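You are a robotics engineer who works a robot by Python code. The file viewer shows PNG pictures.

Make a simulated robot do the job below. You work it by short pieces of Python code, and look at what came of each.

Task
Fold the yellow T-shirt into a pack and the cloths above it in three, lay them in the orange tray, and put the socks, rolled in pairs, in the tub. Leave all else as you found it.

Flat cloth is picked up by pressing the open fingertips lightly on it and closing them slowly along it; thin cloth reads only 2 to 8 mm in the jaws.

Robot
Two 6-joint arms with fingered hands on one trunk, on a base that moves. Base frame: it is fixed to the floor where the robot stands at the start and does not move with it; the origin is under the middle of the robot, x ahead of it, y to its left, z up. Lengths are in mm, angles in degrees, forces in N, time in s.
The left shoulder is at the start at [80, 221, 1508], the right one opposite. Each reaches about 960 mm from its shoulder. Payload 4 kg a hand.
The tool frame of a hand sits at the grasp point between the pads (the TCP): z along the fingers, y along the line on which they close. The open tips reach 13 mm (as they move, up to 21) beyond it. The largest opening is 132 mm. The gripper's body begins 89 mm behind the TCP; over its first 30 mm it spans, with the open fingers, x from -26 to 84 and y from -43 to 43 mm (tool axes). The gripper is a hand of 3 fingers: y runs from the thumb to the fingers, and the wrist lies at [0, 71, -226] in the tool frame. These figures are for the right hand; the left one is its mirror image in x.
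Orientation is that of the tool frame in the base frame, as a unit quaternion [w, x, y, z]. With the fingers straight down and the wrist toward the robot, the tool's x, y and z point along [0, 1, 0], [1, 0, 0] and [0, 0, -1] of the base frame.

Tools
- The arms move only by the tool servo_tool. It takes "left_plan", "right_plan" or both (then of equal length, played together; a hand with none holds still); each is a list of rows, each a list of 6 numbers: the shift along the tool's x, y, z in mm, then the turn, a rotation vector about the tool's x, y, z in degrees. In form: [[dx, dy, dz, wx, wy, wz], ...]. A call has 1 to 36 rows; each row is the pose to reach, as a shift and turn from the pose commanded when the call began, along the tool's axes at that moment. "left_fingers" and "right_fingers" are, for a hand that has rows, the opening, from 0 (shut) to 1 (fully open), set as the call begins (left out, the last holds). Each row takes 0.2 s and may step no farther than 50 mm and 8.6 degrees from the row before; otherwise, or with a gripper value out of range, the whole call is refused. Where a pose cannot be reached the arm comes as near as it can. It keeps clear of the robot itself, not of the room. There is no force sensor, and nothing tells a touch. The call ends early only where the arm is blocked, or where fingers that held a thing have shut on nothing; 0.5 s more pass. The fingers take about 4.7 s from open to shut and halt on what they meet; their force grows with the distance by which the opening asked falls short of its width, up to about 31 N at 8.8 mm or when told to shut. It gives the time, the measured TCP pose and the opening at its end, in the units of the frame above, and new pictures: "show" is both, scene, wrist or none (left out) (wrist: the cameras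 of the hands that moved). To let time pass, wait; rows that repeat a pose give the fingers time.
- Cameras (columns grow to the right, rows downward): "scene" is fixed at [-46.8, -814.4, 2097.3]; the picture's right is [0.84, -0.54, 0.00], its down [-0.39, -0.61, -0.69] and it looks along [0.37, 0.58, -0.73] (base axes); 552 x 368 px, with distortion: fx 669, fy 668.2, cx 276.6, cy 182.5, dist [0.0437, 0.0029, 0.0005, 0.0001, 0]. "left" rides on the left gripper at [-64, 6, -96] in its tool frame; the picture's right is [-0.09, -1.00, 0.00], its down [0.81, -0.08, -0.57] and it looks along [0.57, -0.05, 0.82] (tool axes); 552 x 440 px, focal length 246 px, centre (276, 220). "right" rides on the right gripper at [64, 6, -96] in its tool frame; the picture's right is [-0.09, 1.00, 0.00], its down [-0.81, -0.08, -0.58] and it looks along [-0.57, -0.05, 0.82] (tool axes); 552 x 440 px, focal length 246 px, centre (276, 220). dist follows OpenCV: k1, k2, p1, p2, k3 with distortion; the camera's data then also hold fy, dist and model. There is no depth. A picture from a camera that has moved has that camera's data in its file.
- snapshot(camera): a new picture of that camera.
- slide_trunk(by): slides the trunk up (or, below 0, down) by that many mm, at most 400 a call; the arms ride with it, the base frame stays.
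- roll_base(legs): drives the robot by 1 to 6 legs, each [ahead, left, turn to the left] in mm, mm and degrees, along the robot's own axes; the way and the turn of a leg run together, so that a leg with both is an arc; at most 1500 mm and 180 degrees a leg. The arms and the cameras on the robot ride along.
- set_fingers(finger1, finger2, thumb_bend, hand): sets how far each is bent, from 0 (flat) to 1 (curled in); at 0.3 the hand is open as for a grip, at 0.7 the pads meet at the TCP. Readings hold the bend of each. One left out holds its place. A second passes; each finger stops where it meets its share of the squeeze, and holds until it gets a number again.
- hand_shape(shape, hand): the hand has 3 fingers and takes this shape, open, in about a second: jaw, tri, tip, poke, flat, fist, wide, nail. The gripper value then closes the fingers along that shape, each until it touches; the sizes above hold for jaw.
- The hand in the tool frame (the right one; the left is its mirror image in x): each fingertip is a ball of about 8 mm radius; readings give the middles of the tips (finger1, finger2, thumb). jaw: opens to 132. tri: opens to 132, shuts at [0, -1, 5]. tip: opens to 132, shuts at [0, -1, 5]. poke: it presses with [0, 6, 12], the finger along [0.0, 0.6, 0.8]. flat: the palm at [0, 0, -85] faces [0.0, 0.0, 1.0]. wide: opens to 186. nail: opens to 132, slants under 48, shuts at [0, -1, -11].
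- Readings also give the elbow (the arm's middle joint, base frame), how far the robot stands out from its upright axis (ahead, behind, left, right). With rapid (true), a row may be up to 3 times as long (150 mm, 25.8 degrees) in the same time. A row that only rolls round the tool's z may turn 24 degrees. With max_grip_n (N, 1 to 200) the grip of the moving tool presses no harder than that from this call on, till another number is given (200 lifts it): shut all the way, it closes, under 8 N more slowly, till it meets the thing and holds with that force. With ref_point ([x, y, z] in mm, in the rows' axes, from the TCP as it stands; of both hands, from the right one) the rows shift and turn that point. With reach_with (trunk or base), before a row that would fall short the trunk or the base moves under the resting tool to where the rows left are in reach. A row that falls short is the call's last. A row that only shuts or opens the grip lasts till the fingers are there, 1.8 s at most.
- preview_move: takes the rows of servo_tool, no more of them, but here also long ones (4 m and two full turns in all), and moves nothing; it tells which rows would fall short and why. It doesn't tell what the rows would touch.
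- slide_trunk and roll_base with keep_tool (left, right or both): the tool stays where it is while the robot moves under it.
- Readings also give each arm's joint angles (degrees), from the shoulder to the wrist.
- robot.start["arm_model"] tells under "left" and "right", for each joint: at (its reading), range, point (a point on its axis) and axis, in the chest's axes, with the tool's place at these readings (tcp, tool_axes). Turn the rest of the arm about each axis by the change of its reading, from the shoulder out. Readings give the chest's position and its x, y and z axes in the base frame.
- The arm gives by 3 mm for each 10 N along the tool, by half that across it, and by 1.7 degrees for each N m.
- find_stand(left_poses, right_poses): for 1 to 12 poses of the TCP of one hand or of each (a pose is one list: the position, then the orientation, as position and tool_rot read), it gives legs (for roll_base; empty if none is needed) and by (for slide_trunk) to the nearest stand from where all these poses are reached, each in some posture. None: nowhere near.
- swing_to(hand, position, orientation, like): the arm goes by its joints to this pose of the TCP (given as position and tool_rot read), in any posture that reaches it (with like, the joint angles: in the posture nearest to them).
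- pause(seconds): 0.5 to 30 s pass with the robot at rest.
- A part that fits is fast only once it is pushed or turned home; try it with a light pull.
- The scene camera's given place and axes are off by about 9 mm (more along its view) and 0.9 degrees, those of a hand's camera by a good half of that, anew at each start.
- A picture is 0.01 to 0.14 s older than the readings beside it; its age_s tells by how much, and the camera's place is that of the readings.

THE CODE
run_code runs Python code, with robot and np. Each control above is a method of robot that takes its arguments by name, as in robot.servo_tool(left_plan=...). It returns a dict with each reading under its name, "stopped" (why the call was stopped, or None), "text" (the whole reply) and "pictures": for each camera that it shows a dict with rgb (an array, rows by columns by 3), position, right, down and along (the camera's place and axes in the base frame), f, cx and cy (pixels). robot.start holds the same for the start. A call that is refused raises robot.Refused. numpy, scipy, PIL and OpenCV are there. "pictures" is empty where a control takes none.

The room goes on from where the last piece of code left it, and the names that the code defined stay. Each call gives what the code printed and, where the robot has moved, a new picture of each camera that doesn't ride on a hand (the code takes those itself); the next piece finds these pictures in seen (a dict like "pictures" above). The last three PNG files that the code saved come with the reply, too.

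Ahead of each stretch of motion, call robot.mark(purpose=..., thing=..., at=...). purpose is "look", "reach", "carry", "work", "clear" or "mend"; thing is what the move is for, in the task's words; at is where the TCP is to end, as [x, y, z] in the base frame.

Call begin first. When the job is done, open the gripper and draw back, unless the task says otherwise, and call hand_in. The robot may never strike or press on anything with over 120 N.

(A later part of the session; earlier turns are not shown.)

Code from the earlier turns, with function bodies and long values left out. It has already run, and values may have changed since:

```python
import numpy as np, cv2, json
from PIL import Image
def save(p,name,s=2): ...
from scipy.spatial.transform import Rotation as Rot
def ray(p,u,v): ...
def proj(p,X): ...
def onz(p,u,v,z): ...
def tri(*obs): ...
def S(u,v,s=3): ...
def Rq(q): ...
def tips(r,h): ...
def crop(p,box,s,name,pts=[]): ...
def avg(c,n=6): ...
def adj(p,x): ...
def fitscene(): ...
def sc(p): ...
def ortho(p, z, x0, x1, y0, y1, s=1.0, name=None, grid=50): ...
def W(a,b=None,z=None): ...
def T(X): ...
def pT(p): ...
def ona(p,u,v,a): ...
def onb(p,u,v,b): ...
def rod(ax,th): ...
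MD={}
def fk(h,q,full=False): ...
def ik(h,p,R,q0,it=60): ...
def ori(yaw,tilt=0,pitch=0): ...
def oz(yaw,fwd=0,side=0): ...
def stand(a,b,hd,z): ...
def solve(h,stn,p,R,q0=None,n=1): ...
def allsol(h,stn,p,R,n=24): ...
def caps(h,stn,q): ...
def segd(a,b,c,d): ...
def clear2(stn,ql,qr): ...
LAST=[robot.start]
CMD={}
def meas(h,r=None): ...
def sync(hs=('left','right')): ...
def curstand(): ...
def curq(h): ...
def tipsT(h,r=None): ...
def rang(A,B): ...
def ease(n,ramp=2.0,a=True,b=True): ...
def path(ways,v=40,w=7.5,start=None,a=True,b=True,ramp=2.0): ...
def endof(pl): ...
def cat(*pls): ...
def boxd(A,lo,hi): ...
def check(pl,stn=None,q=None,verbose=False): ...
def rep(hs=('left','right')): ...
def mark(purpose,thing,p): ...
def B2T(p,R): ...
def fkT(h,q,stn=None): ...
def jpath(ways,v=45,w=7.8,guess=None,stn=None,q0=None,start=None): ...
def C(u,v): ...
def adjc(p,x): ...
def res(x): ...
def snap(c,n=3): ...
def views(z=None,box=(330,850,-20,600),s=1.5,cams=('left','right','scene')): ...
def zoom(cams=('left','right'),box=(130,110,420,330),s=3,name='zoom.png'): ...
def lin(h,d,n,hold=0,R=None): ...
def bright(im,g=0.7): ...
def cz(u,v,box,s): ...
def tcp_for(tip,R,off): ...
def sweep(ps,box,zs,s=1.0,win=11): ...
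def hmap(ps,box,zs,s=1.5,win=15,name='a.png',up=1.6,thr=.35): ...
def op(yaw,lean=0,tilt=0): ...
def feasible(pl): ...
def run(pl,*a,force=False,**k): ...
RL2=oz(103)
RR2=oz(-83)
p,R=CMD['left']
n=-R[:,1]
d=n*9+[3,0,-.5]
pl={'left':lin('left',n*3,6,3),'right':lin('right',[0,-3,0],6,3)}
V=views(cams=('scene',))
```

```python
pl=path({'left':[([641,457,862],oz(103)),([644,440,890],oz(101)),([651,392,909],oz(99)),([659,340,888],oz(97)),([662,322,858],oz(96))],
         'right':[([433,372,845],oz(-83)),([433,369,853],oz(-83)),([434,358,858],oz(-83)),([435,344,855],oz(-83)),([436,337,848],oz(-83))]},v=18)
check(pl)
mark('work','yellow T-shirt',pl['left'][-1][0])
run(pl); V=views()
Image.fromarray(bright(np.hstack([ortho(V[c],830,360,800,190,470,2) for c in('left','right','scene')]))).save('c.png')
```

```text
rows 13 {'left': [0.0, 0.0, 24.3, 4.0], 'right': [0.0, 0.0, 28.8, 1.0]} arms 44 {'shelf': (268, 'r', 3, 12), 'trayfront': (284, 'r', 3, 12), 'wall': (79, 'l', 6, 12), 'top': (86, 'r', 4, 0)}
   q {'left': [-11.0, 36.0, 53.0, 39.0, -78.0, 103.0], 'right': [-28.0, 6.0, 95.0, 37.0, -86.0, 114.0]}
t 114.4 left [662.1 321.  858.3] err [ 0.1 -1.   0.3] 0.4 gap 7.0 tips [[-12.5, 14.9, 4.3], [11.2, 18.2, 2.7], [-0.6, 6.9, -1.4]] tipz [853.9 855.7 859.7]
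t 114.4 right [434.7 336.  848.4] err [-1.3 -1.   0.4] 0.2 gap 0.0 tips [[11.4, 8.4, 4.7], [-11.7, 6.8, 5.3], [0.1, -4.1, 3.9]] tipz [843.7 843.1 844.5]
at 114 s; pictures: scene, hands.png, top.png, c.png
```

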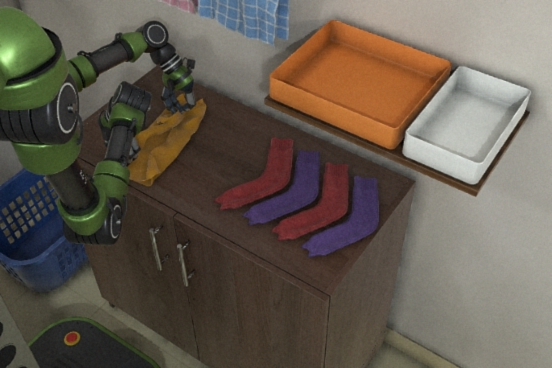

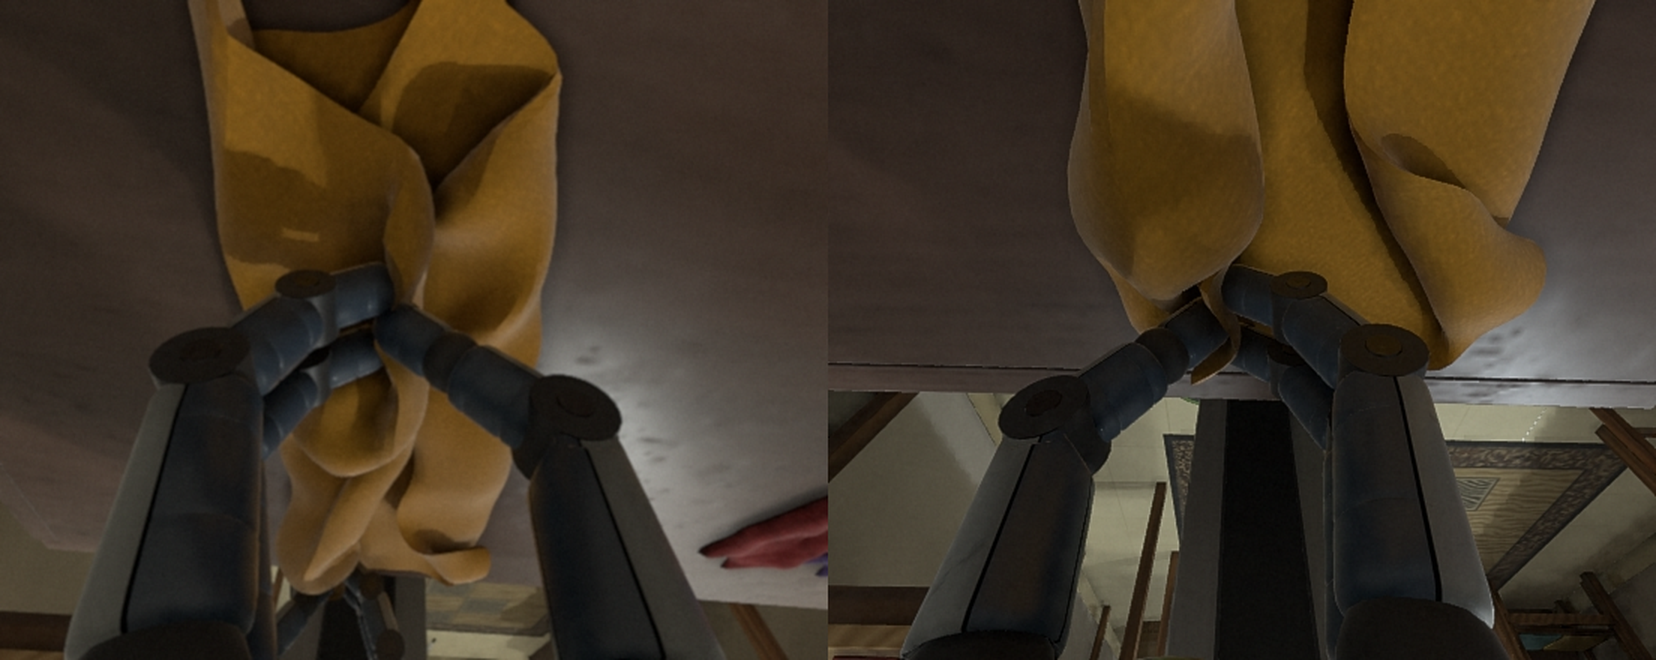

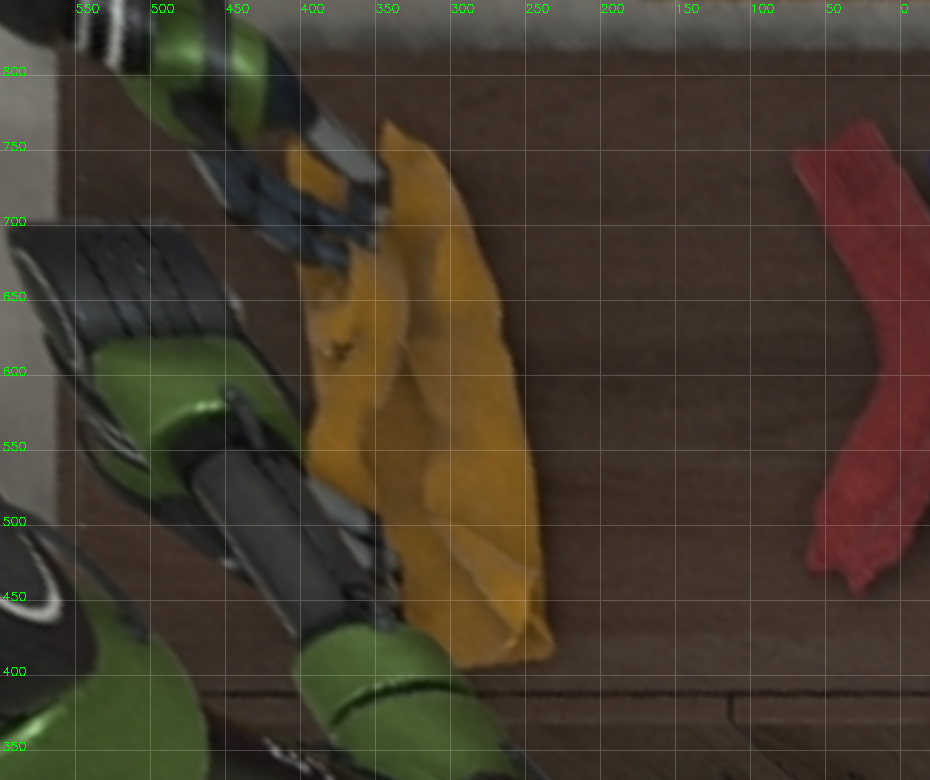

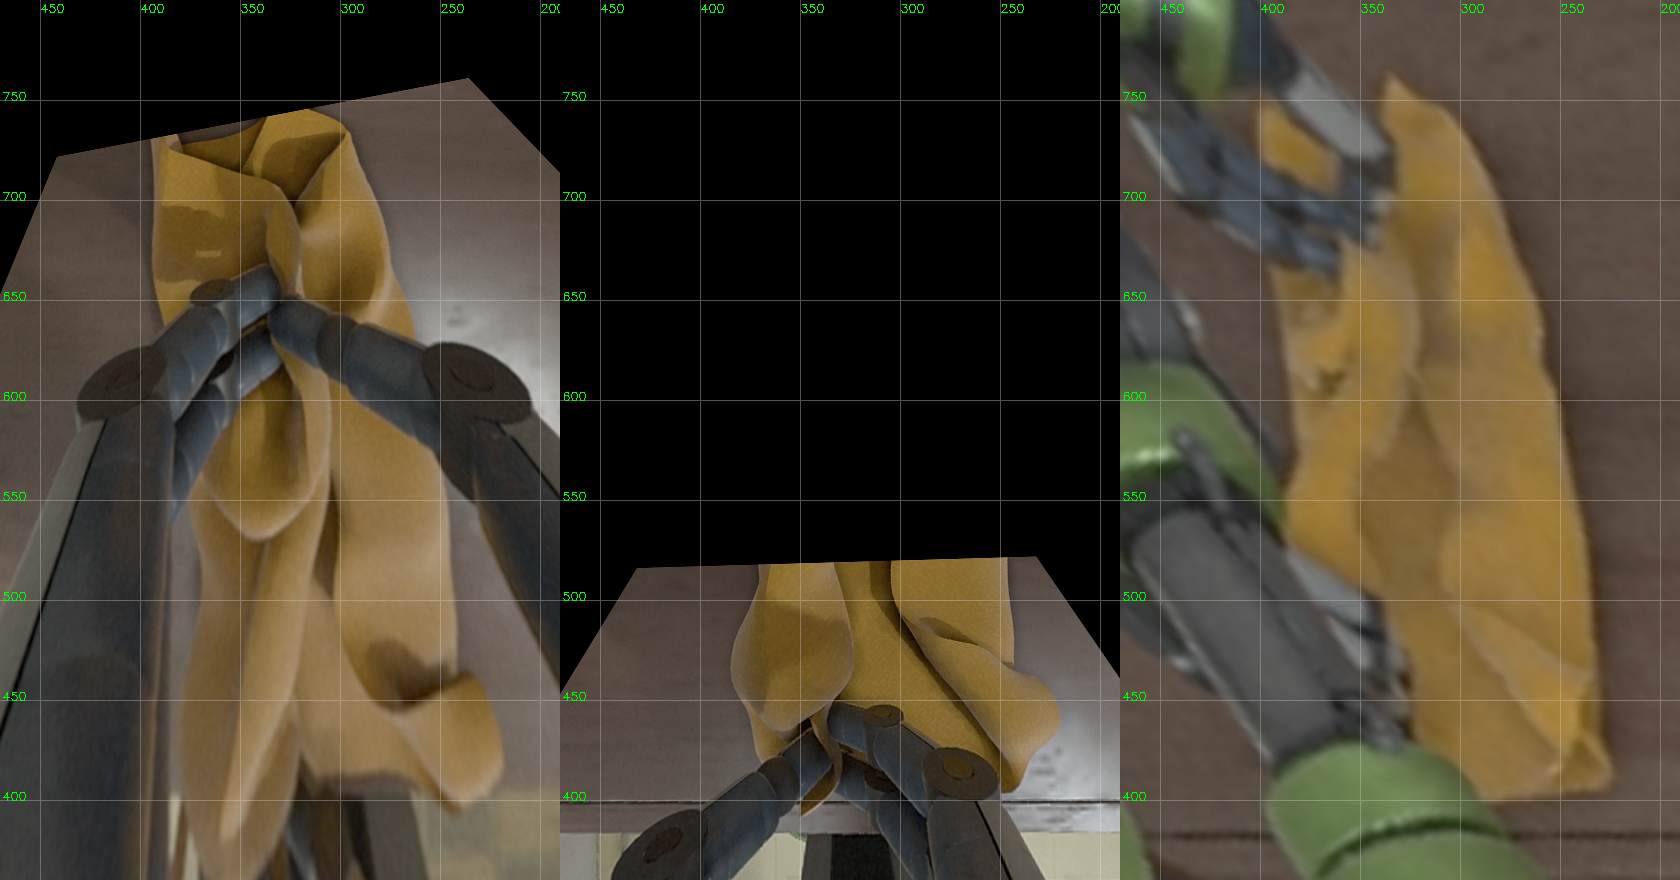

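```python
pl=path({'left':[([663,316,857],op(96,4)),([667,288,859],op(96,12))],
         'right':[([437,328,849],op(-83,-6)),([440,296,855],op(-83,-20))]},v=7,w=3.5,b=False)
pl2=path({'left':[([660,290,900],op(95,8)),([600,380,985],oz(92,26))],
         'right':[([442,284,890],op(-85,-12)),([470,230,975],oz(-90,28))]},v=[22,36],start=endof(pl),a=False)
pl=cat(pl,pl2); check(pl)
mark('clear','yellow T-shirt',pl['left'][-1][0])
run(pl,fl=30/132,fr=30/132); V=views()
Image.fromarray(bright(np.hstack([ortho(V[c],830,360,800,190,450,2) for c in('left','right','scene')]))).save('c.png')
```

```text
rows 15 {'left': [0.0, 0.0, 26.0, 11.1], 'right': [0.0, 0.0, 16.5, 5.6]} arms 10 {'shelf': (202, 'r', 3, 13), 'trayfront': (215, 'r', 3, 13), 'wall': (76, 'l', 6, 6), 'top': (98, 'r', 4, 0)}
   q {'left': [-8.0, 12.0, 108.0, 36.0, -88.0, 99.0], 'right': [-18.0, -7.0, 128.0, 30.0, -83.0, 105.0]}
t 118.1 left [600.7 379.1 983.7] err [ 0.7 -0.9 -1.3] 0.2 gap 31.0 tips [[-12.4, 23.3, 5.1], [11.4, 23.1, 5.1], [0.1, -25.6, 3.6]] tipz [984.1 973.7 980.9]
t 118.1 right [469.1 228.8 975.3] err [-0.9 -1.2  0.3] 0.4 gap 31.7 tips [[11.7, 22.3, 5.3], [-11.6, 22.7, 5.4], [-0.2, -24.3, 3.5]] tipz [976.  965.  972.3]
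at 118 s; pictures: scene, hands.png, top.png, c.png
```

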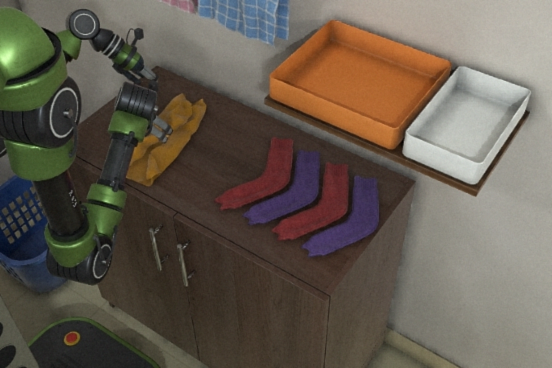

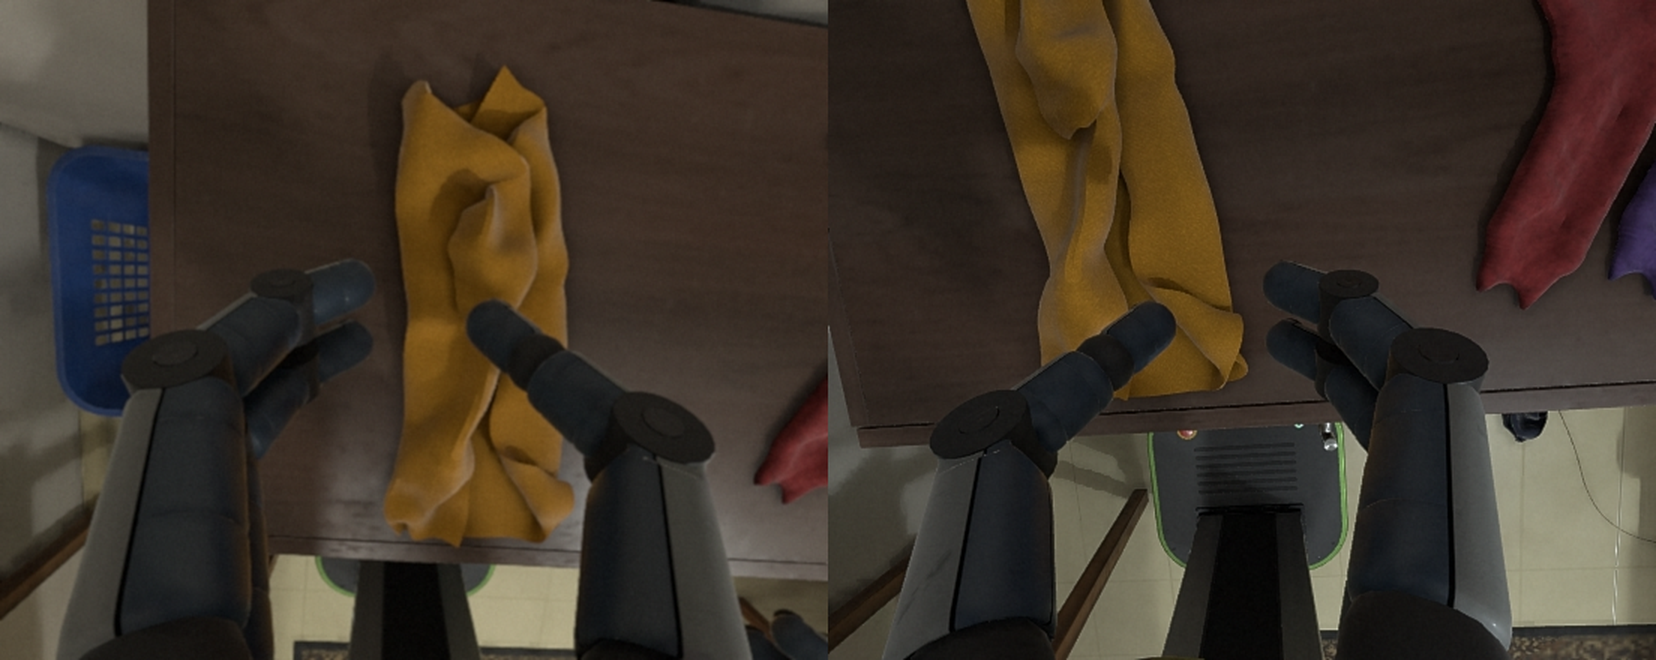

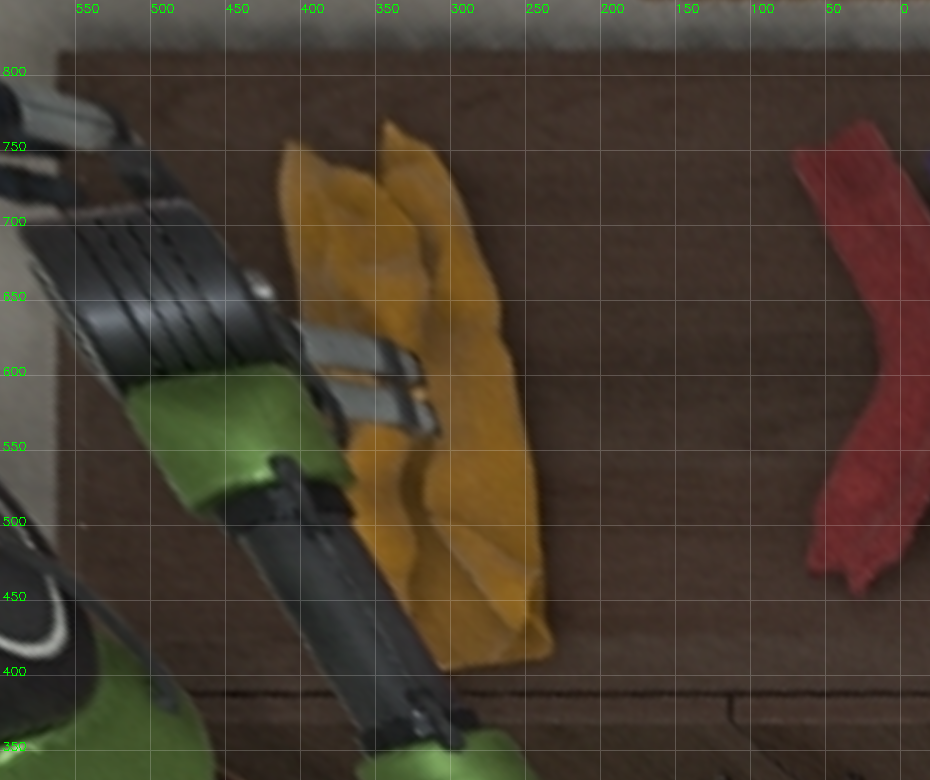

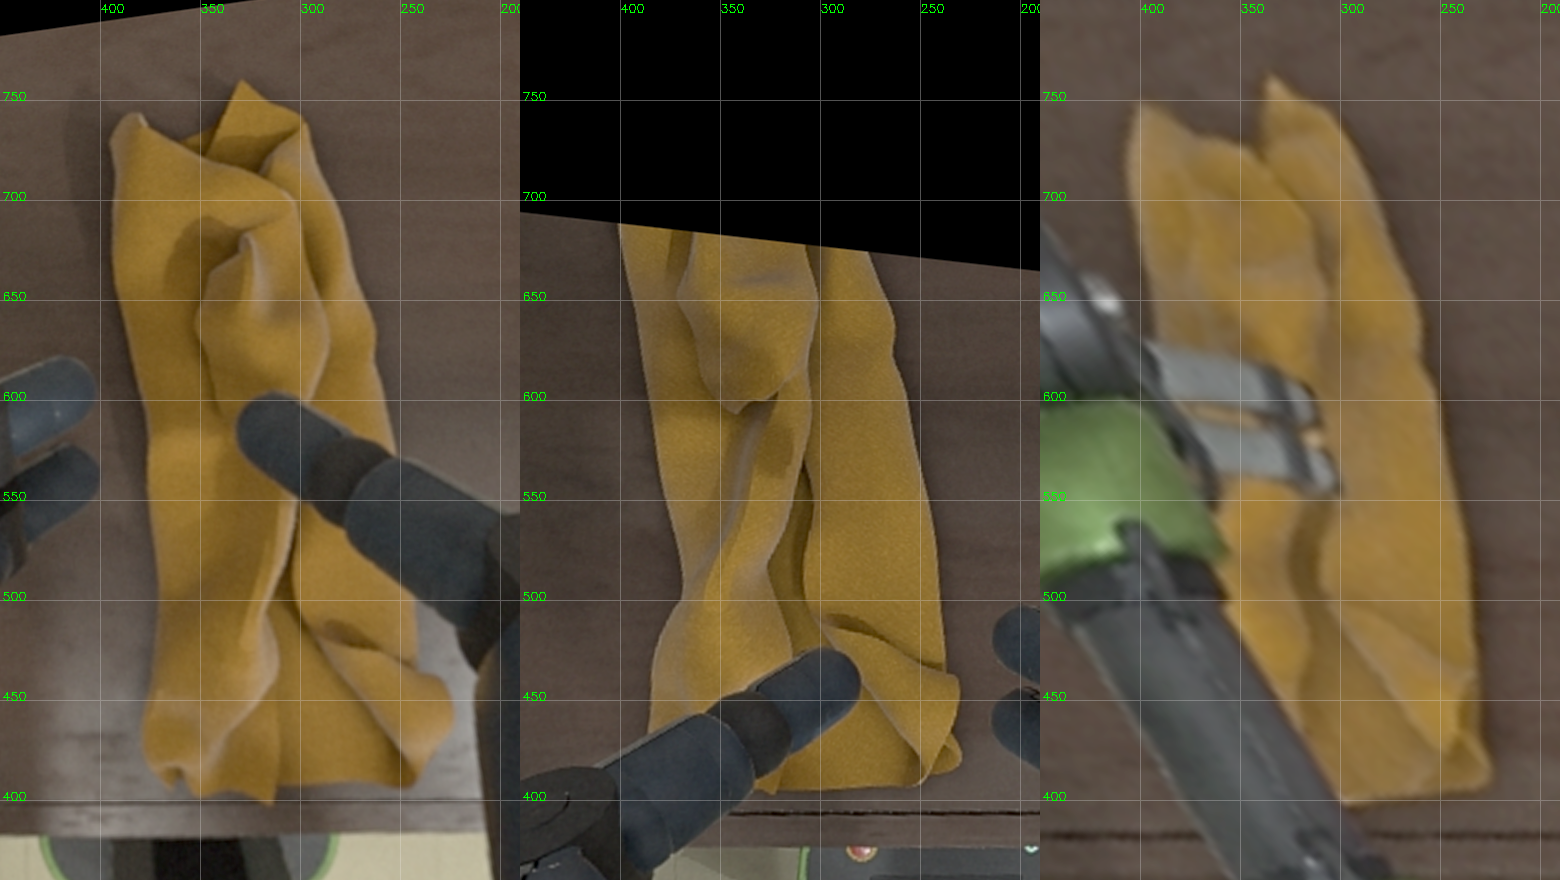

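```python
def oh(h,pitch,tilt,yaw=0):
    return Rot.from_euler('z',yaw,degrees=True).as_matrix()@oz(0,pitch)@Rot.from_euler('y',tilt if h=='right' else -tilt,degrees=True).as_matrix()
g=100; Fo=[0,g/2+8,5]; To=[0,-g/2-9,4]
Rr,Rl=oh('right',50,28),oh('left',50,28)
pr,pl_=tcp_for([432,263,838],Rr,Fo),tcp_for([432,351,838],Rl,Fo)
print(pr,pr+Rr@To,pl_,[(pr+Rr@[x,58,5]) for x in(12,-12)])
pa=jpath({'left':[(pl_+[-5,8,40],Rl)],'right':[(pr+[-5,-8,40],Rr)]})
q=check(pa)
pb=path({'left':[(pl_,Rl),(pl_+[-60,20,0],Rl)],'right':[(pr,Rr),(pr+[-60,20,0],Rr)]},v=12,start=endof(pa)); q=check(pb,q=q)
def foldway(h,db):
    return [([358,325+db,826],oh(h,50,28)),([400,327+db,903],oh(h,48,28)),([450,330+db,978],oh(h,42,28)),([536,335+db,1000],oh(h,32,28)),([615,340+db,968],oh(h,22,28)),([672,343+db,872],oh(h,8,28))]
pc=path({'left':foldway('left',42),'right':foldway('right',-42)},v=25,start=endof(pb)); check(pc,q=q)
for i in range(0,len(pa['left']),2): print(pa['left'][i][0],pa['right'][i][0])
```

```text
[391.3 260.7 796.4] [356.1 262.5 748.9] [391.3 353.3 796.4] [array([427.7, 273.6, 841.6]), array([436.3, 252.4, 834.4])]
rows 15 {'left': [0.0, 0.0, 27.4, 8.5], 'right': [0.0, 0.0, 19.5, 8.0]} arms 40 {'shelf': (204, 'r', 3, 0), 'trayfront': (216, 'r', 3, 0), 'wall': (196, 'l', 6, 0), 'top': (50, 'l', 4, 12)}
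   q {'left': [-11.0, -26.0, 117.0, 20.0, -80.0, -11.0], 'right': [-22.0, -25.0, 116.0, 18.0, -77.0, 0.0]}
rows 10 {'left': [0.0, 0.0, 31.7, 2.9], 'right': [0.0, 0.0, 32.9, 3.4]} arms 27 {'shelf': (282, 'r', 3, 0), 'trayfront': (303, 'r', 3, 0), 'wall': (412, 'l', 5, 2), 'top': (17, 'l', 4, 3)}
   q {'left': [-10.0, -34.0, 114.0, 21.0, -71.0, -15.0], 'right': [-36.0, -29.0, 111.0, 14.0, -65.0, 12.0]}
rows 22 {'left': [72.5, 17.6, 0.0, 17.2], 'right': [41.9, 10.2, 0.0, 24.8]} arms 15 {'shelf': (141, 'r', 1, 21), 'trayfront': (151, 'r', 1, 21), 'wall': (61, 'l', 3, 21), 'top': (62, 'r', 4, 1)}
   q {'left': [-1.0, 55.0, 16.0, 23.0, -105.0, -11.0], 'right': [-11.0, 53.0, 22.0, 28.0, -104.0, -1.0]}
[597.4 382.2 978.3] [471.  228.2 970.7]
[582.8 389.5 949.7] [473.7 222.5 951.4]
[562.3 392.3 923.9] [472.3 221.1 932.3]
[536.1 390.3 901.7] [465.7 224.1 913.3]
[503.6 384.3 881.8] [452.9 230.5 893.8]
[464.6 375.9 863.6] [433.4 238.9 873.1]
[418.9 366.7 846.6] [406.9 247.7 851.1]
[386.3 361.3 836.4] [386.3 252.7 836.4]
at 118 s; pictures: none, as the robot has not moved
```

```python
def minpitch(h,stn,p,tilt,q0,marg=3):
    best=None; q=q0
    for pit in range(70,-61,-5):
        q,e,ea=solve(h,stn,p,oh(h,pit,tilt),q); m=MD[h]['rng']
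        if e<1 and np.minimum(q-m[:,0],m[:,1]-q).min()>marg: best=pit
        elif best is not None: break
    return best
c,Rc=curstand()
for dz in(0,70):
  stn=(c+[0,0,dz],Rc)
  for tilt in(28,40,52):
    print(dz,tilt,[(minpitch('left',stn,[a,375,z],tilt,[-10,-10,110,20,-80,-10]),minpitch('right',stn,[a,292,z],tilt,[-20,-10,110,20,-80,0])) for a,z in[(400,903),(450,978),(536,1000),(615,968),(672,872)]])
```

```text
0 28 [(40, 30), (50, 45), (55, 50), (45, 40), (10, 15)]
0 40 [(40, 30), (50, 45), (55, 45), (45, 40), (15, 15)]
0 52 [(45, 30), (55, 45), (55, 45), (50, 35), (25, 25)]
70 28 [(30, 20), (40, 35), (45, 35), (35, 25), (20, 25)]
70 40 [(30, 20), (40, 30), (45, 35), (35, 25), (30, 30)]
70 52 [(35, 20), (45, 35), (45, 35), (35, 20), (45, 45)]
at 118 s; pictures: none, as the robot has not moved
```

```python
def of(h,pitch,tilt,yaw=0):
    """flipped hand: thumb far/on top. tilt>0 puts the wrist on the arm's outer side"""
    s=1 if h=='right' else -1
    return Rot.from_euler('z',yaw,degrees=True).as_matrix()@oz(180,pitch)@Rot.from_euler('y',-s*tilt,degrees=True).as_matrix()
stn=curstand()
for tilt in(15,28,40):
  print('tilt',tilt,of('right',50,tilt)[:,2])
  for h,b in(('right',285),('left',370)):
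    q=curq(h)
    for (a,z),pit in[((470,960),20),((385,900),45),((358,826),50),((330,900),30),((380,985),5),((450,1000),-10),((520,965),-22),((575,872),-35)]:
        q,e,ea=solve(h,stn,[a,b,z],of(h,pit,tilt),q); print('  ',h,a,z,pit,q.round(),round(e),round(ea))
```

```text
tilt 15 [ 0.7  0.3 -0.6]
   right 470 960 20 [-33.  -6. 125. -20. -60. 172.] 70 44
   right 385 900 45 [-69. -18. 120. -78. -59. 172.] 146 92
   right 358 826 50 [-82. -12.  98. -92. -71. 172.] 176 111
   right 330 900 30 [-67. -21. 129. -58. -65. 172.] 127 80
   right 380 985 5 [-36.  -6. 135. -15. -84. 172.] 71 45
   right 450 1000 -10 [-25.  11. 119.  -2. -97. 172.] 61 39
   right 520 965 -22 [-19.  23.  93.   5. -95. 172.] 58 36
   right 575 872 -35 [-16.  39.  50.  10. -80. 172.] 51 32
   left 470 960 20 [-17. -14. 130.  -4. -54. 172.] 45 28
   left 385 900 45 [-61. -29. 128. -78. -51. 172.] 150 95
   left 358 826 50 [-80. -23. 107. -93. -68. 172.] 181 114
   left 330 900 30 [-54. -34. 137. -54. -51. 172.] 124 78
   left 380 985 5 [-20. -15. 141.  -3. -79. 172.] 50 32
   left 450 1000 -10 [-13.   6. 124.   5. -98. 172.] 46 29
   left 520 965 -22 [-10.  19.  99.   8. -98. 172.] 44 28
   left 575 872 -35 [ -8.  34.  59.  11. -85. 172.] 39 25
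tilt 28 [ 0.7  0.5 -0.6]
   right 470 960 20 [-23. -11. 125.  -0. -49. 172.] 59 37
   right 385 900 45 [-67. -24. 125. -78. -48. 172.] 161 101
   right 358 826 50 [-85. -17. 103. -95. -64. 172.] 192 121
   right 330 900 30 [-61. -28. 134. -53. -49. 172.] 136 86
   right 380 985 5 [-27. -12. 137.   0. -73. 172.] 70 44
   right 450 1000 -10 [-18.   8. 121.  10. -90. 172.] 67 42
   right 520 965 -22 [-14.  20.  96.  15. -90. 172.] 64 40
   right 575 872 -35 [-11.  34.  55.  19. -78. 172.] 55 34
   left 470 960 20 [ -6. -16. 127.  21. -49. 172.] 25 16
   left 385 900 45 [-14. -39. 118. 142. -12.  56.] 0 0
   left 358 826 50 [-19. -37. 101. 164. -30.  22.] 10 11
   left 330 900 30 [-18. -45. 132. 164.  13.   6.] 82 34
   left 380 985 5 [ -8. -22. 146. 164.  75.  20.] 131 32
   left 450 1000 -10 [ -4.   0. 132. 164.  97.  25.] 127 35
   left 520 965 -22 [ -3.  14. 109. 164. 100.  26.] 129 36
   left 575 872 -35 [ -3.  28.  73. 164.  91.  22.] 141 37
tilt 40 [ 0.6  0.6 -0.5]
   right 470 960 20 [-15. -14. 122.  24. -41. 172.] 38 24
   right 385 900 45 [-28. -33. 112. 164. -13.  32.] 10 11
   right 358 826 50 [-34. -31.  94. 164. -34.  17.] 23 24
   right 330 900 30 [-35. -38. 122. 132.   7.  84.] 0 0
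   right 380 985 5 [-18. -21. 141. 164.  64.  32.] 133 32
   right 450 1000 -10 [-11.  -2. 132. 164.  88.  37.] 152 38
   right 520 965 -22 [ -8.  11. 111. 164.  93.  38.] 162 42
   right 575 872 -35 [ -7.  25.  77. 164.  86.  34.] 175 44
   left 470 960 20 [  2. -16. 123.  44. -49. 172.] 5 3
   left 385 900 45 [  4. -36. 113. 111. -36.  93.] 0 0
   left 358 826 50 [  5. -34.  96. 131. -48.  67.] 0 0
   left 330 900 30 [  5. -42. 123.  84. -34. 125.] 0 0
   left 380 985 5 [  3. -21. 136.  35. -68. 172.] 31 20
   left 450 1000 -10 [  2.   1. 123.  31. -87. 172.] 52 33
   left 520 965 -22 [  1.  15.  99.  30. -89. 172.] 55 34
   left 575 872 -35 [  1.  29.  61.  30. -79. 172.] 46 29
at 118 s; pictures: none, as the robot has not moved
```

```python
def og(h,pitch0,yaw0,th,extra=0):
    s=1 if h=='right' else -1
    R0=Rot.from_euler('z',s*yaw0,degrees=True).as_matrix()@oz(180,pitch0)
    return Rot.from_euler('z',s*extra,degrees=True).as_matrix()@Rot.from_euler('y',th,degrees=True).as_matrix()@R0
for yaw0 in(40,55):
  print('yaw0',yaw0,og('right',50,yaw0,0)[:,1:].T,og('right',50,yaw0,70)[:,1:].T)
  Q={h:curq(h) for h in('left','right')}
  for (a,z),th,ex in[((470,960),15,25),((400,900),0,0),((358,826),0,0),((330,900),15,0),((370,980),35,8),((440,1000),50,14),((515,965),60,16),((575,872),68,16)]:
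    o=[]
    for h,b in(('right',285),('left',370)):
        Q[h],e,ea=solve(h,stn,[a,b,z],og(h,50,yaw0,th,ex),Q[h]); o.append((Q[h].round().tolist(),round(e)))
    print('  ',a,z,th,o,round(clear2(stn,Q['left'],Q['right'])))
```

```text
yaw0 40 [[-0.5 -0.4 -0.8]
 [ 0.6  0.5 -0.6]] [[-0.9 -0.4  0.2]
 [-0.4  0.5 -0.8]]
   470 960 15 [([-6.0, -7.0, 113.0, 69.0, -65.0, 124.0], 0), ([8.0, -6.0, 113.0, 74.0, -79.0, 119.0], 0)] 38
   400 900 0 [([-27.0, -31.0, 114.0, 115.0, -14.0, 64.0], 0), ([1.0, -33.0, 116.0, 99.0, -42.0, 79.0], 0)] 33
   358 826 0 [([-35.0, -32.0, 102.0, 164.0, -21.0, 14.0], 0), ([2.0, -35.0, 103.0, 112.0, -47.0, 59.0], 0)] 33
   330 900 15 [([-36.0, -38.0, 129.0, 164.0, 13.0, -10.0], 86), ([2.0, -41.0, 126.0, 79.0, -43.0, 104.0], 0)] 97
   370 980 35 [([-17.0, -22.0, 147.0, 164.0, 72.0, -6.0], 203), ([4.0, -20.0, 135.0, 52.0, -75.0, 152.0], 0)] 213
   440 1000 50 [([-10.0, -1.0, 138.0, 164.0, 97.0, 3.0], 210), ([1.0, 3.0, 120.0, 49.0, -93.0, 166.0], 0)] 228
   515 965 60 [([-9.0, 14.0, 115.0, 164.0, 100.0, 2.0], 208), ([-0.0, 17.0, 96.0, 47.0, -94.0, 164.0], 0)] 224
   575 872 68 [([-9.0, 26.0, 84.0, 164.0, 92.0, -7.0], 219), ([-1.0, 30.0, 60.0, 44.0, -84.0, 154.0], 0)] 217
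yaw0 55 [[-0.4 -0.5 -0.8]
 [ 0.4  0.6 -0.6]] [[-0.8 -0.5  0.1]
 [-0.5  0.6 -0.6]]
   470 960 15 [([-3.0, 1.0, 103.0, 79.0, -81.0, 118.0], 0), ([10.0, 2.0, 102.0, 82.0, -93.0, 116.0], 0)] 40
   400 900 0 [([-12.0, -26.0, 112.0, 95.0, -43.0, 84.0], 0), ([12.0, -26.0, 112.0, 92.0, -67.0, 85.0], 0)] 38
   358 826 0 [([-15.0, -29.0, 100.0, 111.0, -44.0, 63.0], 0), ([15.0, -29.0, 100.0, 97.0, -71.0, 70.0], 0)] 38
   330 900 15 [([-15.0, -34.0, 121.0, 80.0, -41.0, 108.0], 0), ([15.0, -33.0, 121.0, 82.0, -71.0, 102.0], 0)] 38
   370 980 35 [([-8.0, -15.0, 126.0, 60.0, -72.0, 151.0], 0), ([10.0, -14.0, 126.0, 68.0, -87.0, 144.0], 0)] 38
   440 1000 50 [([-6.0, 6.0, 110.0, 59.0, -88.0, 165.0], 0), ([6.0, 6.0, 110.0, 65.0, -97.0, 160.0], 0)] 35
   515 965 60 [([-6.0, 21.0, 84.0, 59.0, -89.0, 162.0], 0), ([3.0, 20.0, 84.0, 61.0, -97.0, 157.0], 0)] 33
   575 872 68 [([-6.0, 39.0, 37.0, 59.0, -79.0, 144.0], 0), ([2.0, 39.0, 38.0, 58.0, -86.0, 140.0], 0)] 32
at 118 s; pictures: none, as the robot has not moved
```

```python
Rd=oz(-90)
pl=path({'right':[([466,306,880],oz(-90,4)),([466,310,835.5],Rd)],'left':[([500,450,985],og('left',50,55,15,25)),([430,480,960],og('left',50,55,8,14))]},v=[38,15])
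pl2=path({'right':[([386,324,835.5],oz(-94))],'left':[([360,480,915],og('left',50,55,0,0))]},v=13,start=endof(pl))
check(cat(pl,pl2))
mark('work','yellow T-shirt',pl2['right'][-1][0])
run(pl,fr=58/132,fl=60/132); run(pl2); V=views()
```

```text
rows 26 {'right': [0.0, 0.0, 20.3, 3.1], 'left': [0.0, 0.0, 12.2, 7.5]} arms 82 {'shelf': (203, 'r', 3, 0), 'trayfront': (216, 'r', 3, 0), 'wall': (190, 'l', 6, 1), 'top': (85, 'r', 4, 17)}
   q {'right': [-32.0, -3.0, 104.0, 32.0, -77.0, 125.0], 'left': [43.0, -24.0, 113.0, 90.0, -98.0, 89.0]}
t 122.1 right [464.6 309.4 838.4] err [-1.4 -0.6  2.9] 0.2 gap 57.9 tips [[12.7, 36.7, 5.0], [-12.3, 35.7, 5.2], [0.0, -37.5, 3.8]] tipz [833.5 833.3 834.5]
t 122.1 left [430.  480.1 959.5] err [ 0.   0.1 -0.5] 0.2 gap 59.5 tips [[-12.0, 37.3, 4.6], [11.2, 36.8, 4.8], [0.0, -39.4, 3.3]] tipz [928.5 931.4 985.1]
t 124.3 right [386.3 323.5 838.6] err [ 0.3 -0.5  3.1] 0.5 gap 57.6 tips [[12.7, 36.7, 5.0], [-12.0, 37.1, 5.0], [0.0, -37.5, 3.8]] tipz [833.8 833.6 834.7]
t 124.3 left [363.2 479.9 916.3] err [ 3.2 -0.1  1.3] 0.8 gap 59.5 tips [[-12.0, 37.3, 4.6], [11.2, 36.8, 4.8], [0.0, -39.4, 3.3]] tipz [884.9 885.2 944.2]
NOTE time: 124.3
left_position: [141.5, 585.0, 916.3]
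left_tool_rot: [0.201, -0.44, 0.794, -0.368]
left_finger_gap: 59.5
left_shape: jaw
left_bend: [0.52, 0.52, 0.52]
left_fingertips: [[-12.0, 37.3, 4.6], [11.2, 36.8, 4.8], [0.0, -39.4, 3.3]]
left_joint angles: [42.6, -23.7, 0.0, 113.3, 89.5, -98.4, 89.9]
left_elbow: [-181.0, 388.0, 1049.0]
left hand out of reach, approached as far as the arm can: row
at 124 s; pictures: scene, hands.png, top.png
```

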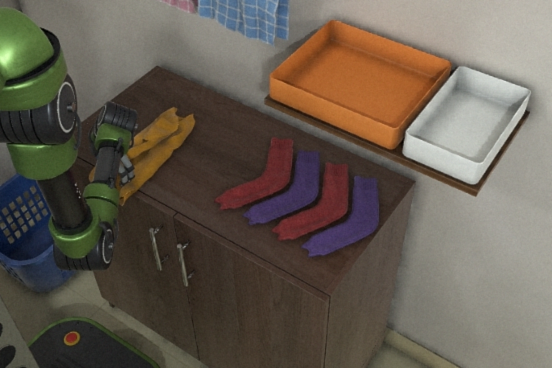

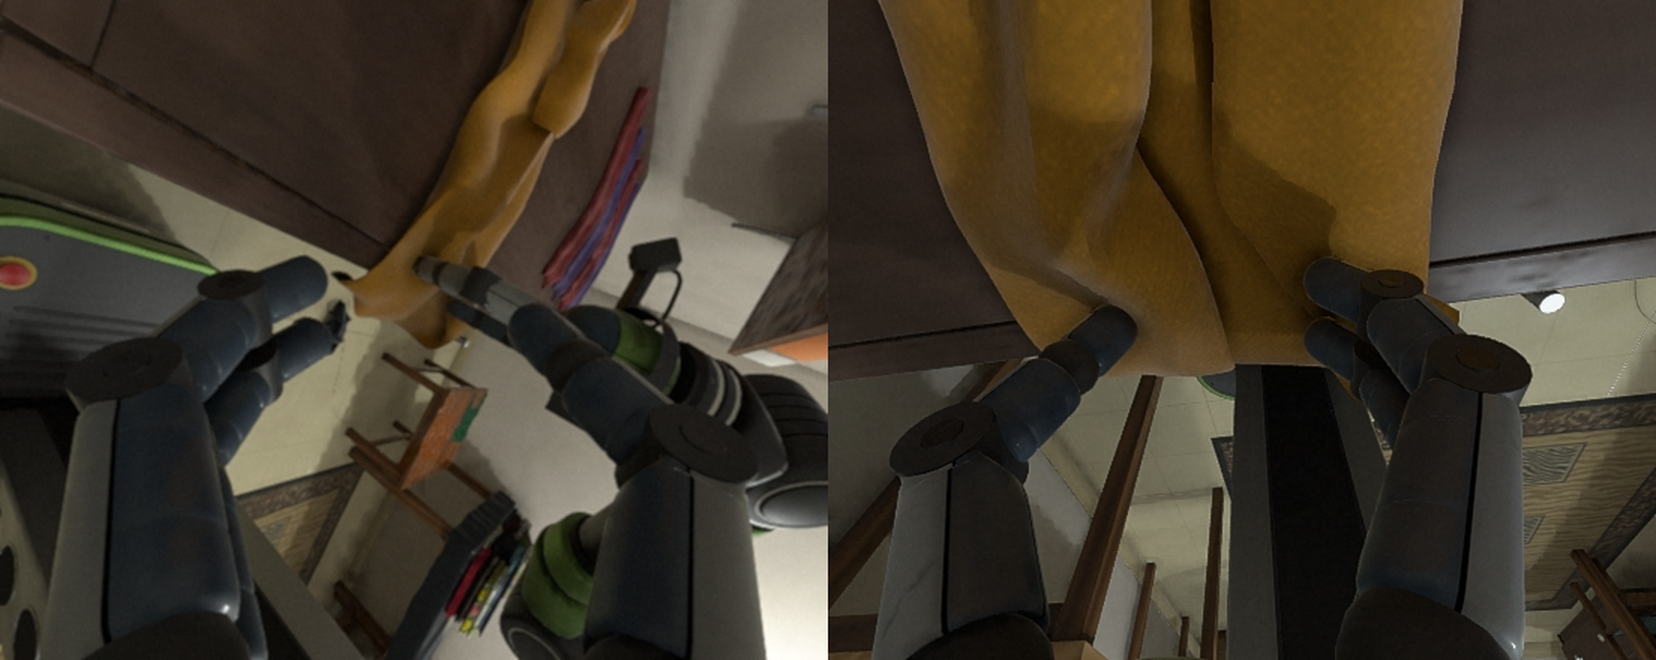

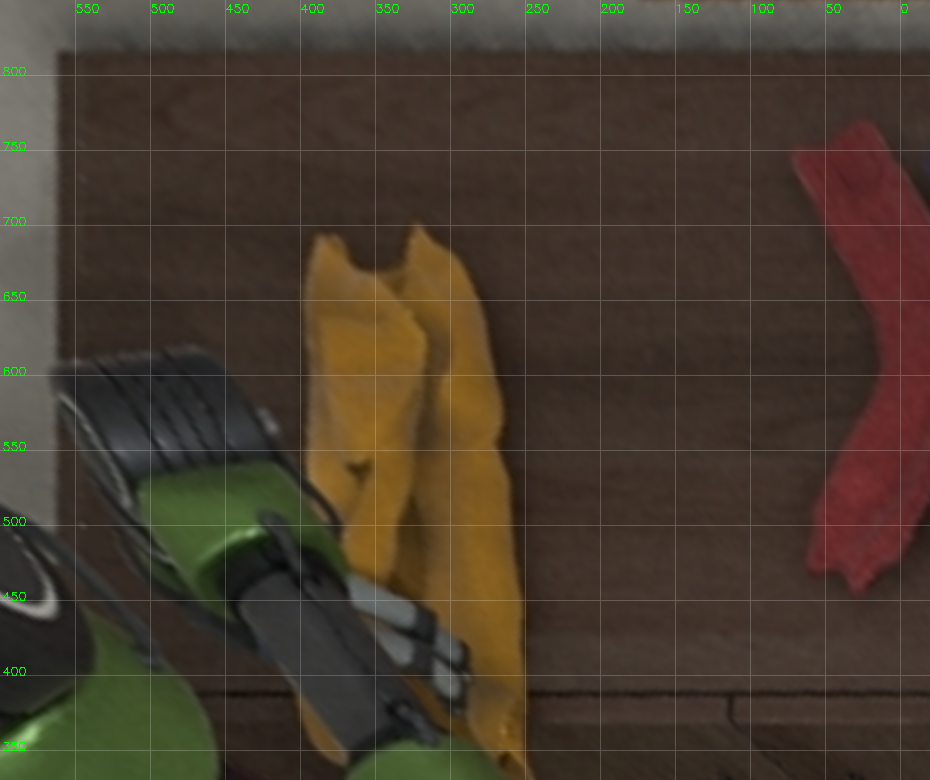

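```python
print([l for l in LAST[0]['text'].split('\n') if 'reach' in l or 'short' in l]); sync(['left'])
Image.fromarray(bright(crop(V['left'],(200,120,380,260),6,'a.png'))).save('a.png')
Image.fromarray(bright(crop(V['scene'],(80,130,180,230),8,'b.png'))).save('b.png')
Image.fromarray(bright(np.hstack([ortho(V[c],822,290,470,220,440,2.6,grid=20) for c in('left','right','scene')]))).save('c.png')
```

```text
["left hand out of reach, approached as far as the arm can: row 8 (row 8: the arm would meet the robot's body; short by 4.0 mm and 1.0 degrees)"]
at 124 s; pictures: a.png, b.png, c.png
```

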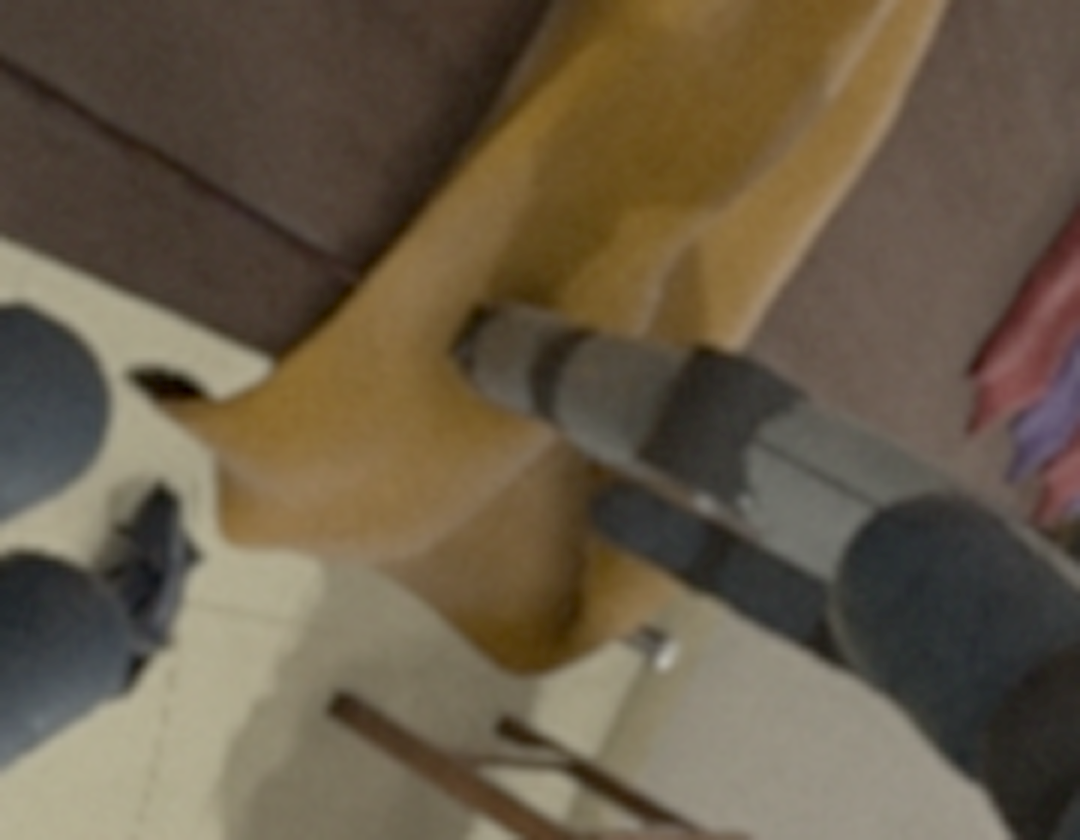

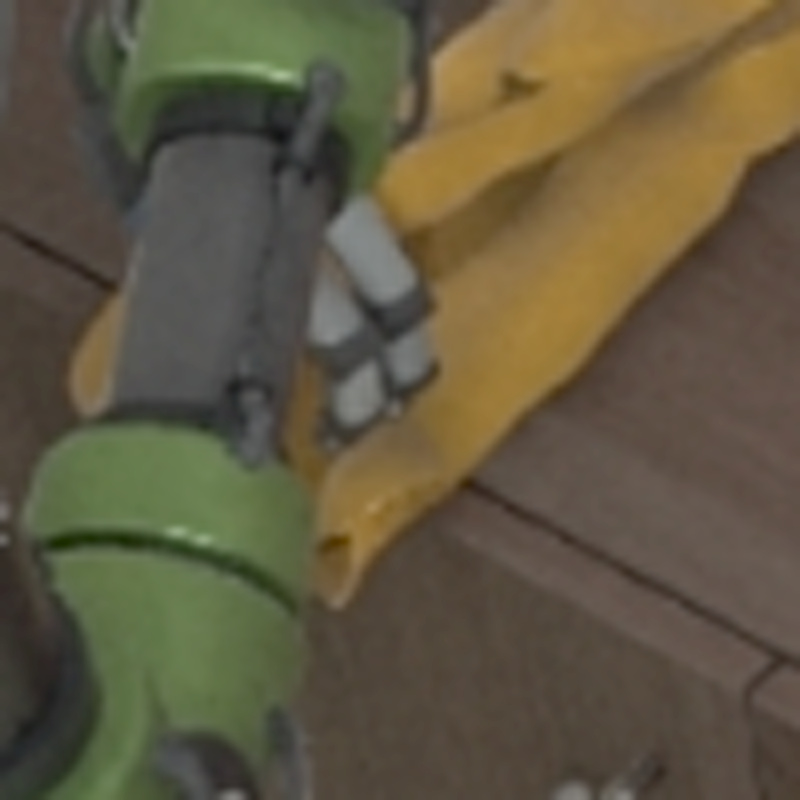

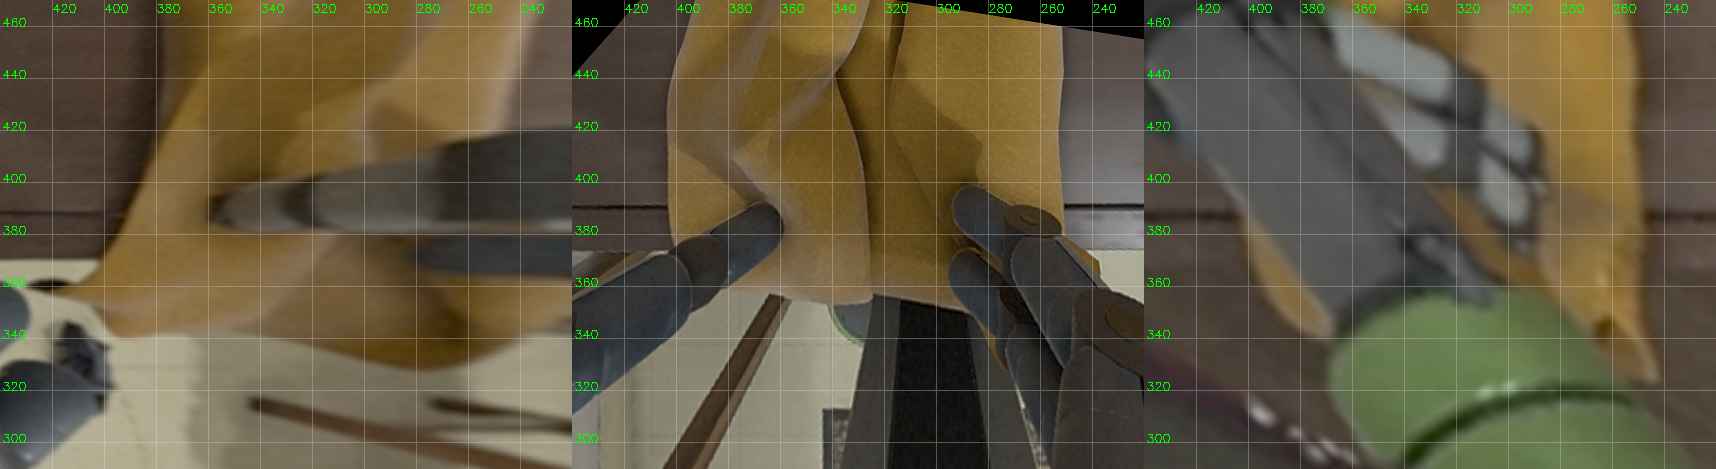

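```python
def rows(pl,h):
    p0,R0=CMD[h]; return [np.concatenate([R0.T@(p-p0),np.degrees(Rot.from_matrix(R0.T@R).as_rotvec())]).round(3).tolist() for p,R in pl[h]]
def prev(pl):
    n=len(next(iter(pl.values()))); k=int(np.ceil(n/36))
    sub={h:pl[h][::-1][::k][::-1] for h in pl}
    r=robot.preview_move(**{h+'_plan':rows(sub,h) for h in sub}); print('PREVIEW',r['text'][:700])
GR,GL=og('right',50,50,0),og('left',50,45,0)
pl=path({'right':[([378,312,880],oz(-96,6)),([340,262,890],og('right',50,55,12,14)),([328,240,836],GR)],
         'left':[([352,462,900],og('left',50,52,0)),([336,440,862],GL),([330,420,822],GL)]},v=[22,28,22])
check(pl); prev(pl)
```

```text
rows 16 {'right': [0.0, 0.0, 27.1, 12.4], 'left': [0.0, 0.0, 17.8, 2.1]} arms 91 {'shelf': (237, 'r', 3, 7), 'trayfront': (257, 'r', 3, 7), 'wall': (358, 'r', 6, 0), 'top': (55, 'l', 6, 15)}
   q {'right': [-4.0, -36.0, 106.0, 109.0, -49.0, 62.0], 'left': [33.0, -34.0, 102.0, 94.0, -79.0, 68.0]}
PREVIEW left hand would fall short: row 1, 2, 3, 4, 5, 6, 7, 8, 9, 10, 11, 12, 13, 14, 15, 16 (row 1: the arm would meet the robot's body; short by 4.0 mm and 1.0 degrees; the last pose is in reach with the trunk moved by 150.0 mm; with reach_with the robot looks for a place from which the rows are in reach)
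left fingertips at the last pose, as now bent (base frame): [[121.0, 535.0, 791.0], [112.0, 513.0, 791.0], [161.0, 507.0, 850.0]]
right fingertips at the last pose, as now bent (base frame): [[210.0, 327.0, 805.0], [187.0, 334.0, 805.0], [212.0, 376.0, 863.0]]
at 124 s; pictures: scene
```

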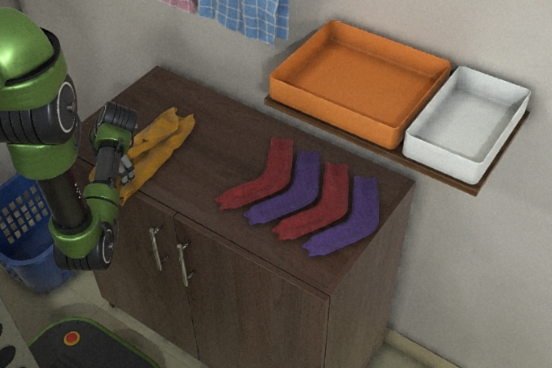

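```python
GR,GL=og('right',50,50,0),og('left',50,35,0)
pl=path({'right':[([378,306,882],oz(-96,6)),([342,258,890],og('right',50,55,12,14)),([330,242,836],GR)],
         'left':[([362,452,905],og('left',50,47,0)),([338,412,865],og('left',50,38,0)),([328,396,818],GL)]},v=[22,28,22])
check(pl); prev(pl)
```

```text
rows 16 {'right': [0.0, 0.0, 26.8, 12.7], 'left': [0.0, 0.0, 19.1, 5.0]} arms 87 {'shelf': (232, 'r', 3, 7), 'trayfront': (252, 'r', 3, 7), 'wall': (358, 'r', 6, 0), 'top': (63, 'r', 6, 15)}
   q {'right': [-5.0, -36.0, 105.0, 109.0, -49.0, 62.0], 'left': [11.0, -40.0, 103.0, 113.0, -52.0, 55.0]}
PREVIEW left hand would fall short: row 1, 2, 3, 4, 5, 6, 7, 8, 9, 10, 11, 12, 13, 14, 15, 16 (row 1: the arm would meet the robot's body; short by 5.0 mm and 1.0 degrees; the last pose is in reach with the trunk moved by 50.0 mm; with reach_with the robot looks for a place from which the rows are in reach)
left fingertips at the last pose, as now bent (base frame): [[126.0, 510.0, 787.0], [121.0, 486.0, 787.0], [170.0, 489.0, 846.0]]
right fingertips at the last pose, as now bent (base frame): [[211.0, 330.0, 805.0], [188.0, 337.0, 805.0], [213.0, 379.0, 863.0]]
at 124 s; pictures: scene
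```

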